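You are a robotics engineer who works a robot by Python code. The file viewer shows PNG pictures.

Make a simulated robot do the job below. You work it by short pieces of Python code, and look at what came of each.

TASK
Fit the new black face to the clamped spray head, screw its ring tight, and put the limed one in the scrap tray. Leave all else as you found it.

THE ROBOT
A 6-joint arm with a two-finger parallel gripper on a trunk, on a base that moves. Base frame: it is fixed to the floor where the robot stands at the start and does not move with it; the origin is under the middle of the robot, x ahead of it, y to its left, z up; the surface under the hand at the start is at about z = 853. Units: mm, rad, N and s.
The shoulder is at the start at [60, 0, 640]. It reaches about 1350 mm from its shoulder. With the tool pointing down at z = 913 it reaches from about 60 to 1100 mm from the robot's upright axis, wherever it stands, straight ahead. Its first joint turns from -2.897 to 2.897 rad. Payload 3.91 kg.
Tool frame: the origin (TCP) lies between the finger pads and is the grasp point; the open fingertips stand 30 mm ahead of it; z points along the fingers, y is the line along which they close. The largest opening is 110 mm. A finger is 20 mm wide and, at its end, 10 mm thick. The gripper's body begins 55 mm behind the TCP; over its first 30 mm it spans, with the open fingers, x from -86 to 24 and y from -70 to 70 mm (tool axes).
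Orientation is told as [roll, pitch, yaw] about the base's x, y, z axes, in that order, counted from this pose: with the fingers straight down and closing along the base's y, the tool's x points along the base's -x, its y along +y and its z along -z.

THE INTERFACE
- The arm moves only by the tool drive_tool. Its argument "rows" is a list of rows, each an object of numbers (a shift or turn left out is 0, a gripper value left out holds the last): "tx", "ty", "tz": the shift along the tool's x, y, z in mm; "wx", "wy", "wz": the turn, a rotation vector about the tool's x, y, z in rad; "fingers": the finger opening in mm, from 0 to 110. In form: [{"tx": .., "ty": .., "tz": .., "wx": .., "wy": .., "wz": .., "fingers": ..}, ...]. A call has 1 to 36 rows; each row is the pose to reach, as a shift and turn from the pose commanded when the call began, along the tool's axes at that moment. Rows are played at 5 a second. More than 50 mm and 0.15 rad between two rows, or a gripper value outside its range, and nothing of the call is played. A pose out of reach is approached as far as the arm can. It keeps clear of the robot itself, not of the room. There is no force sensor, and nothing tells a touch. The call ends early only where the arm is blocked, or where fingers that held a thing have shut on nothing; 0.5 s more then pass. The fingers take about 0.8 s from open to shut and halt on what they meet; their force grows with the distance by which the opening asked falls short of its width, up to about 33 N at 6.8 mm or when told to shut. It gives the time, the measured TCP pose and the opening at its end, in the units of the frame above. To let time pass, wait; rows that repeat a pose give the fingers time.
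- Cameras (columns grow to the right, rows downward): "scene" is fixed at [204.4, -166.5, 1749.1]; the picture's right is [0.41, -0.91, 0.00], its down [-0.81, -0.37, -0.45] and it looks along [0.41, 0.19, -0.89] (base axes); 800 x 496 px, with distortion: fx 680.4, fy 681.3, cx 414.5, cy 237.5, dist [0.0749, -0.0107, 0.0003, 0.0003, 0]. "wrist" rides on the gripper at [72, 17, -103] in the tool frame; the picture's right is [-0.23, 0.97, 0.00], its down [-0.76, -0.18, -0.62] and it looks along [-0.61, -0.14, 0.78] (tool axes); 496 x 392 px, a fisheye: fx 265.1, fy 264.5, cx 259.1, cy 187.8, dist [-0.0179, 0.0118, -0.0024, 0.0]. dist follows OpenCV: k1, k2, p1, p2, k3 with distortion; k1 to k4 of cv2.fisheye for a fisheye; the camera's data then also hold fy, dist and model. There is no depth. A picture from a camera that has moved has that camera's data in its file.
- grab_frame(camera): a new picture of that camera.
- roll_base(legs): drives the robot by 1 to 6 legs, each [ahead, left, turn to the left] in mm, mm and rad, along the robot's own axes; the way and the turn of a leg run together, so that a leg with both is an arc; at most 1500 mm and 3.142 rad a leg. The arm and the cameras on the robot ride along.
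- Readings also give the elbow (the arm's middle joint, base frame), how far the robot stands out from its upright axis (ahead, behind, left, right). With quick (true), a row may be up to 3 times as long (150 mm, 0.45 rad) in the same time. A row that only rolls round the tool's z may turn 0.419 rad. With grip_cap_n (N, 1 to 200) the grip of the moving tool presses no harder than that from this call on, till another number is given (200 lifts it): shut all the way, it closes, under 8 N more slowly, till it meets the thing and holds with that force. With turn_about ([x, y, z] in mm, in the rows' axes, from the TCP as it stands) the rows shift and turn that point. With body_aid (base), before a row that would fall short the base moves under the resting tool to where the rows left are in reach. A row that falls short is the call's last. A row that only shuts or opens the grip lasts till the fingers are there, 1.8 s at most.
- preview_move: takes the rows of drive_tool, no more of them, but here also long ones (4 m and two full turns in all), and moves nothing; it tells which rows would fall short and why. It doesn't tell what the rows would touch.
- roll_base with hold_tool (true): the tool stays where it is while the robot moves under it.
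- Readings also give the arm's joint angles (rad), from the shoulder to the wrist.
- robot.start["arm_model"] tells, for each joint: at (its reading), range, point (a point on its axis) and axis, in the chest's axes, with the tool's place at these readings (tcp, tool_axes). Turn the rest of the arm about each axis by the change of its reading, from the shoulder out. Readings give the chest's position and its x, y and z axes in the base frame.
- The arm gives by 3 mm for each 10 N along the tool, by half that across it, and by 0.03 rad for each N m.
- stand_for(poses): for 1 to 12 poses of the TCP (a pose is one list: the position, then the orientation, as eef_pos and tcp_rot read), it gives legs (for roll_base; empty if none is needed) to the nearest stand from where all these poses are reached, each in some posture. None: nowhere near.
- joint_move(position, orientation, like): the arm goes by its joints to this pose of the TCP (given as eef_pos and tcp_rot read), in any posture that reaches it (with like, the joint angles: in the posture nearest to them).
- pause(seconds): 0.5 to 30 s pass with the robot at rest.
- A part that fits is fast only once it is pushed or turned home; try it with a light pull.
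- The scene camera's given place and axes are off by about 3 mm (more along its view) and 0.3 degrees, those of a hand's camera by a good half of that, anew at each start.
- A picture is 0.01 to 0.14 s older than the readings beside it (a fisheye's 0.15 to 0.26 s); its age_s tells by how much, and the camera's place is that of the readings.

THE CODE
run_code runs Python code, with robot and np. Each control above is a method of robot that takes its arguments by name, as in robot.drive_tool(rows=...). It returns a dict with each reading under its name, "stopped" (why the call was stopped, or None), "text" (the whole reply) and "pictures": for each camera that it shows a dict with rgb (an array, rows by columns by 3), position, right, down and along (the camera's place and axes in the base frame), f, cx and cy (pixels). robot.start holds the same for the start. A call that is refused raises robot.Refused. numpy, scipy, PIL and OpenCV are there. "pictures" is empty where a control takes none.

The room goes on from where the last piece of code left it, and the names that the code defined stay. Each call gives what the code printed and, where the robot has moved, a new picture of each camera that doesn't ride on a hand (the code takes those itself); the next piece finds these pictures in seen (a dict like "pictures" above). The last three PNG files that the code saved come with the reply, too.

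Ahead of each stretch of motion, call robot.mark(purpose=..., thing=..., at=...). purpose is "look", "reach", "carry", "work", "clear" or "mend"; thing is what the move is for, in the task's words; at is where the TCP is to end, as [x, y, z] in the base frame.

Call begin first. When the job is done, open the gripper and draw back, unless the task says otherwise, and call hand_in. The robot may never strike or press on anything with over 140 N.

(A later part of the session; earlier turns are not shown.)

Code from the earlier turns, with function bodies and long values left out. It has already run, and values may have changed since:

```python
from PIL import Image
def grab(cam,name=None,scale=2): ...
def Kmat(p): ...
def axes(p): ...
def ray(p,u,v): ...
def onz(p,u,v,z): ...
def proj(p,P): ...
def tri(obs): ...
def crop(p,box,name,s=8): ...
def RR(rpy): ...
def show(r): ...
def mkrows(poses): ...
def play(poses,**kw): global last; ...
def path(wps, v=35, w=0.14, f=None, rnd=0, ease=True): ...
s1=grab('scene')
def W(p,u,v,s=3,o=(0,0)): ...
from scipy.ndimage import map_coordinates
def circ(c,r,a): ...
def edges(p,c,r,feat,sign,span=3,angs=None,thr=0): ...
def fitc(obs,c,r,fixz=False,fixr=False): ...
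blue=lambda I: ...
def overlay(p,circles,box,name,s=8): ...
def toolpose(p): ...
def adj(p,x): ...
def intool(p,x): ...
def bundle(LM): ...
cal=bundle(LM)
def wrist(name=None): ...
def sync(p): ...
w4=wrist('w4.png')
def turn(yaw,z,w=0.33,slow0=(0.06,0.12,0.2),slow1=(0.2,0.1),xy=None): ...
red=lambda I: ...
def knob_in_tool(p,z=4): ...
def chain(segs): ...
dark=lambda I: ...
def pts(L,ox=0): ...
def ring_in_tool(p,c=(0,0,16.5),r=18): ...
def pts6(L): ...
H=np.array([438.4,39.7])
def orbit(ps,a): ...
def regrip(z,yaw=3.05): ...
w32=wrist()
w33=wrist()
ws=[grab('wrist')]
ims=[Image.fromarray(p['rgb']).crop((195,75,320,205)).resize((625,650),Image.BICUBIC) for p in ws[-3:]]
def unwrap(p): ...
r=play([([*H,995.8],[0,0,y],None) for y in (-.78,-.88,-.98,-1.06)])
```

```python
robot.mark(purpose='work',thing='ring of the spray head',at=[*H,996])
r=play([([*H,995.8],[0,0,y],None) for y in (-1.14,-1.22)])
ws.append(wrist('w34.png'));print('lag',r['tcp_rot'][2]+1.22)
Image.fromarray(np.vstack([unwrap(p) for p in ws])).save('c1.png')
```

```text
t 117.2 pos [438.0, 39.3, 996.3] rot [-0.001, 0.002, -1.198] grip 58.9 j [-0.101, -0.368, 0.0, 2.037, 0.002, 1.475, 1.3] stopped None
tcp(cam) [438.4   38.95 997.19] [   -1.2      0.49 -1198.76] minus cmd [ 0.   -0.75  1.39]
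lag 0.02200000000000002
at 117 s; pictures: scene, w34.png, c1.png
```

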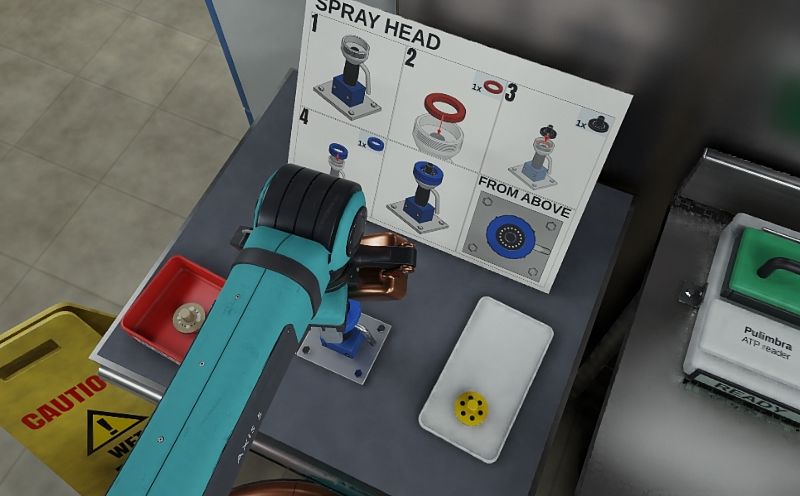

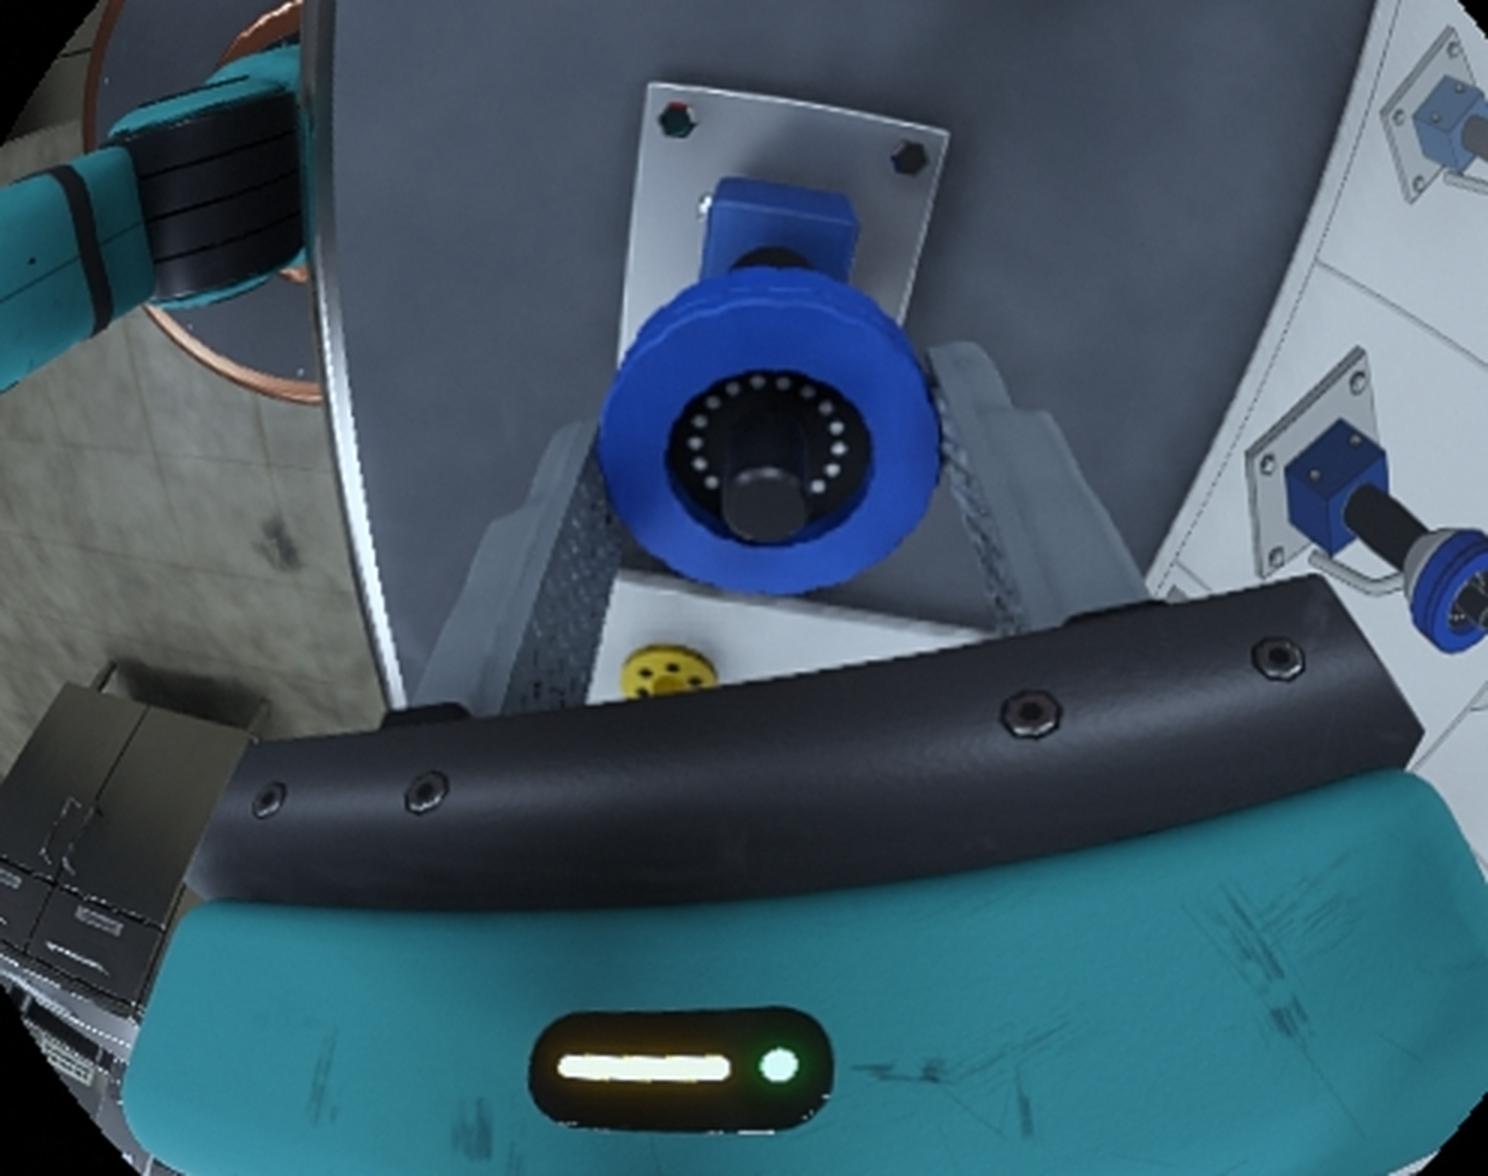

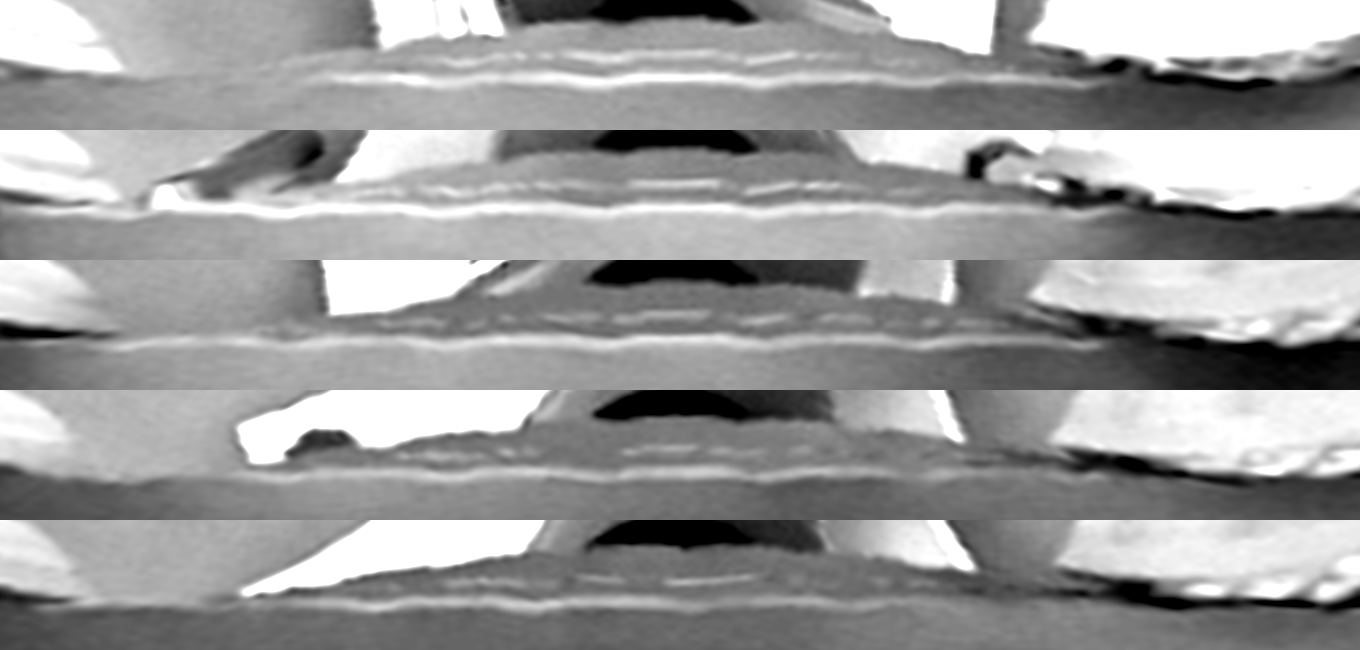

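```python
robot.mark(purpose='clear',thing='ring of the spray head',at=[*H,1110])
r=play([([*H,996.3],[0,0,-1.22],84)])
w35=wrist()
assert r['grip_width']>75
r=play(path([(*H,1110,-1.22)],v=30,f=100))
w36=wrist('w36.png');s7=grab('scene')
ims=[Image.fromarray(p['rgb']).crop((300,275,375,350)).resize((750,750),Image.BICUBIC) for p in (s1,s7)]
Image.fromarray(np.clip(np.hstack(ims)*1.5,0,255).astype(np.uint8)).save('c1.png')
for p in (w35,w36):
    a=adj(p,cal);print(fitc([(a,edges(a,[*H,980],18,lambda I:np.clip(I[...,2]-.5*I[...,0],0,255)**2,1))],[*H,980],18,fixz=True))
for p in (s1,s7):
    a=adj(p,cal);print(fitc([(a,edges(a,[*H,980],18,lambda I:I[...,2]-I[...,0],1,angs=np.linspace(2.2,5,30)))],[*H,980],18,fixz=True,fixr=True))
```

```text
t 118.0 pos [437.4, 36.3, 996.0] rot [-0.003, 0.004, -1.216] grip 83.7 j [-0.098, -0.368, 0.0, 2.037, 0.003, 1.477, 1.314] stopped None
tcp(cam) [437.75  38.18 996.1 ] [   -1.73     1.81 -1217.28] minus cmd [-0.65 -1.52 -0.2 ]
t 119.7 pos [438.1, 39.1, 1108.8] rot [-0.003, 0.004, -1.216] grip 99.4 j [-0.101, -0.351, 0.0, 1.82, 0.003, 1.676, 1.319] stopped None
tcp(cam) [ 439.55   39.69 1107.68] [   -2.77     2.32 -1216.96] minus cmd [ 1.15 -0.01 -2.32]
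(array([438.59,  38.55, 980.  ,  18.16]), np.float64(0.10873064265521215))
(array([440.05,  38.37, 979.94,  18.29]), np.float64(0.10174639593742363))
(array([439.15,  39.91, 980.  ,  18.  ]), np.float64(0.07488614481489897))
(array([439.31,  40.14, 980.  ,  18.  ]), np.float64(0.1914468193933878))
at 120 s; pictures: scene, w36.png, c1.png
```

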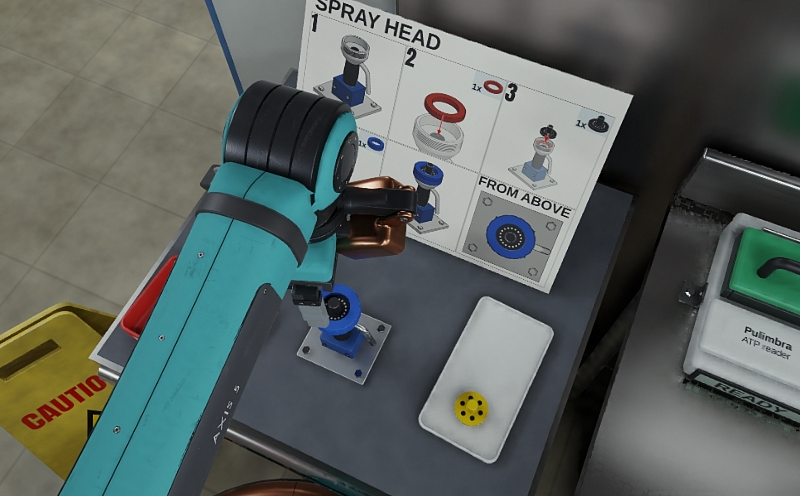

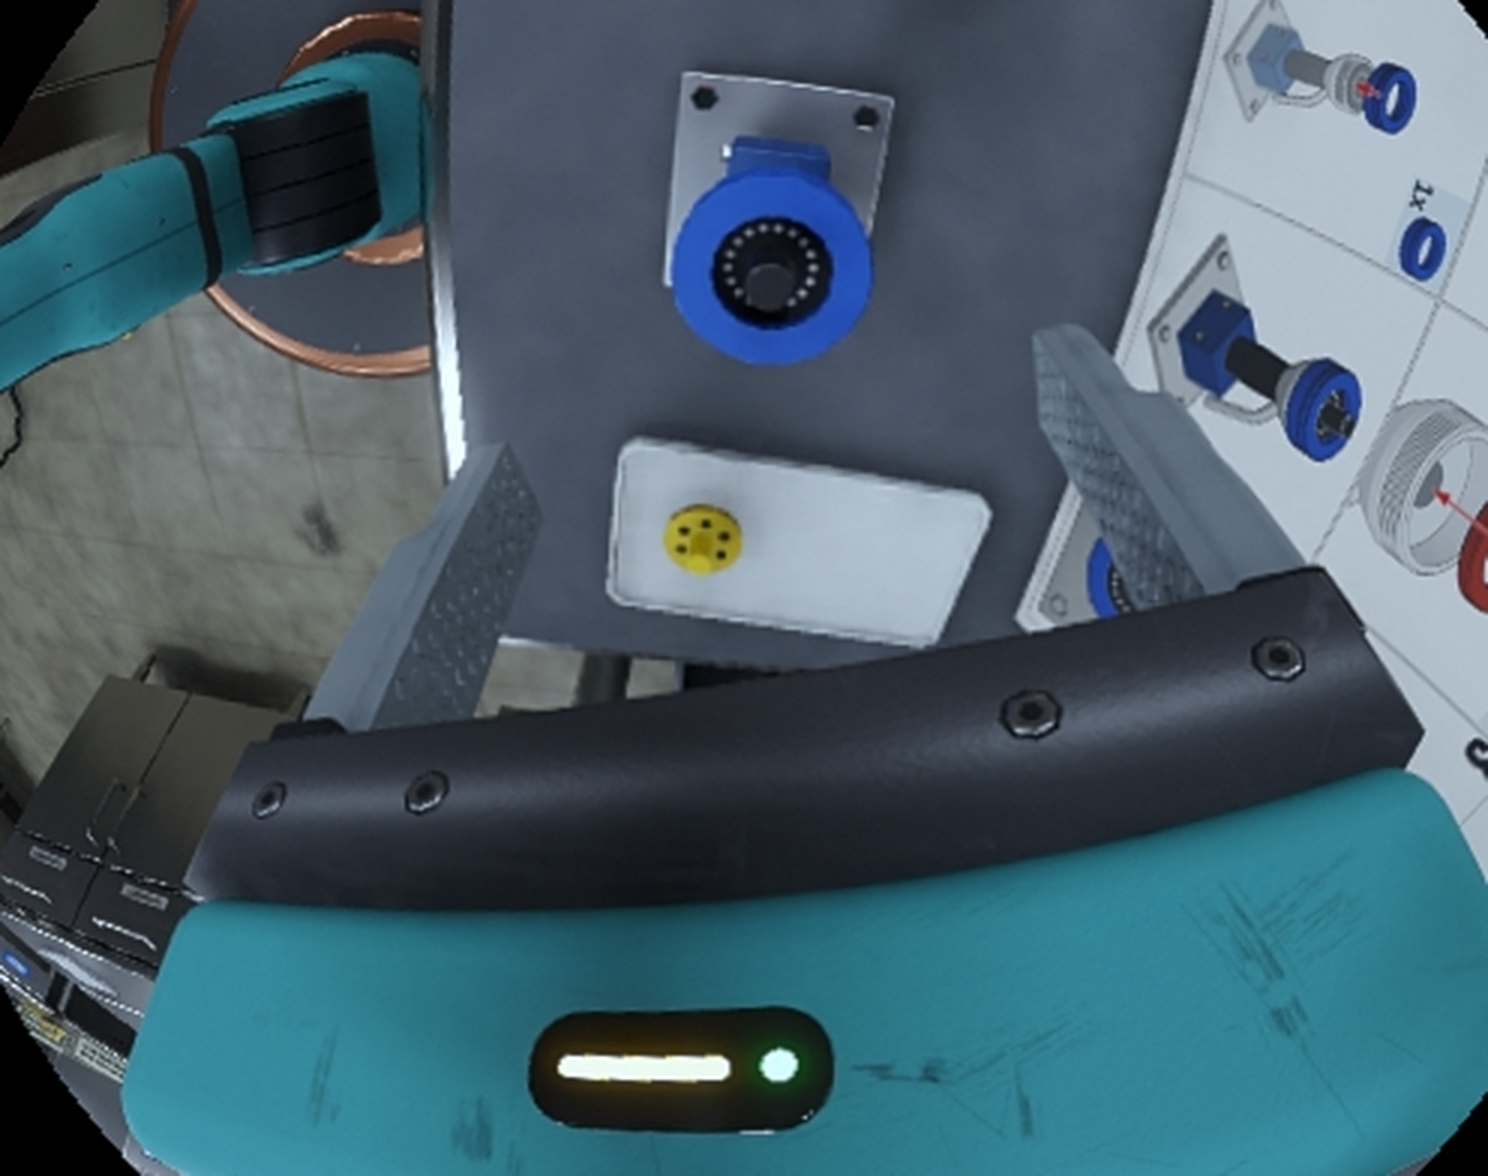

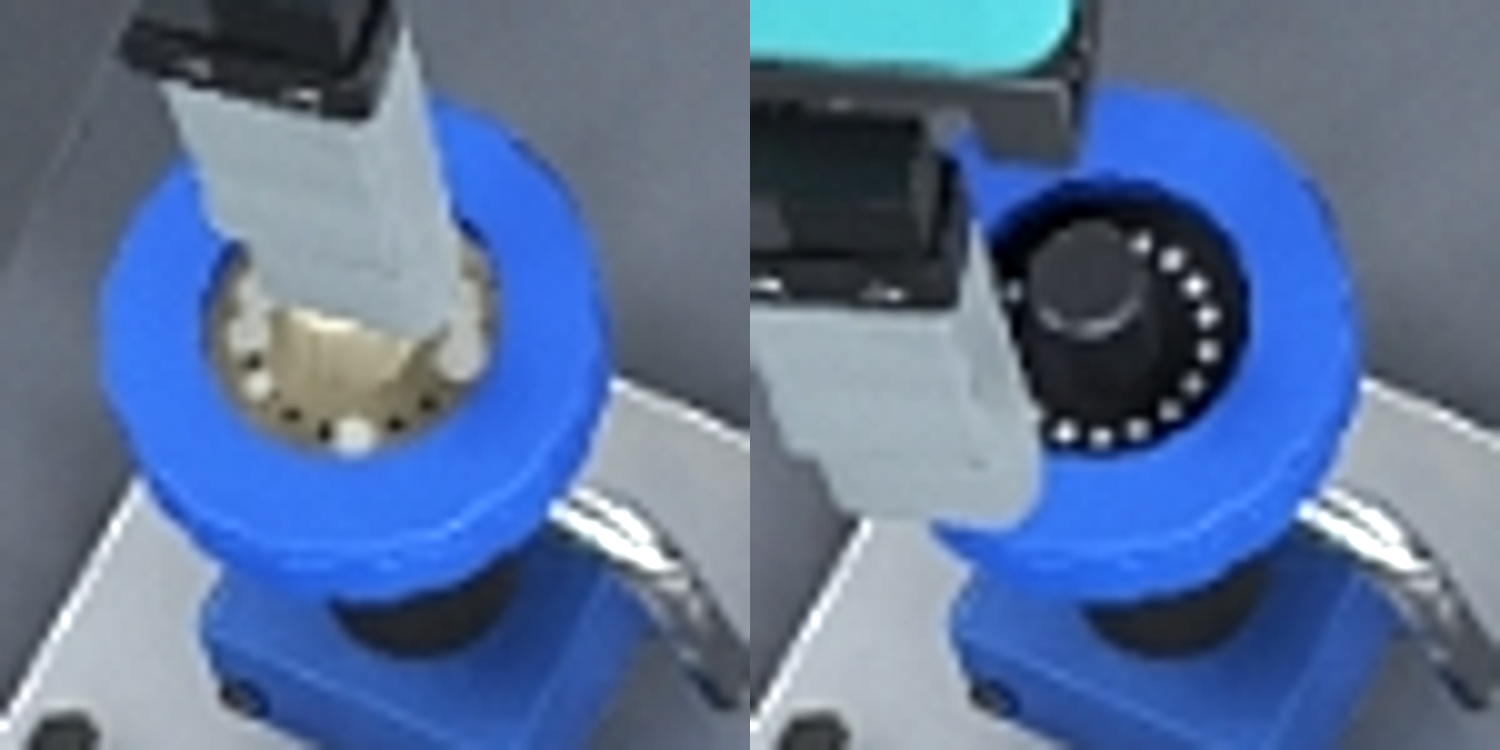

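Request:
hand_in()

```text
Handed in.
```

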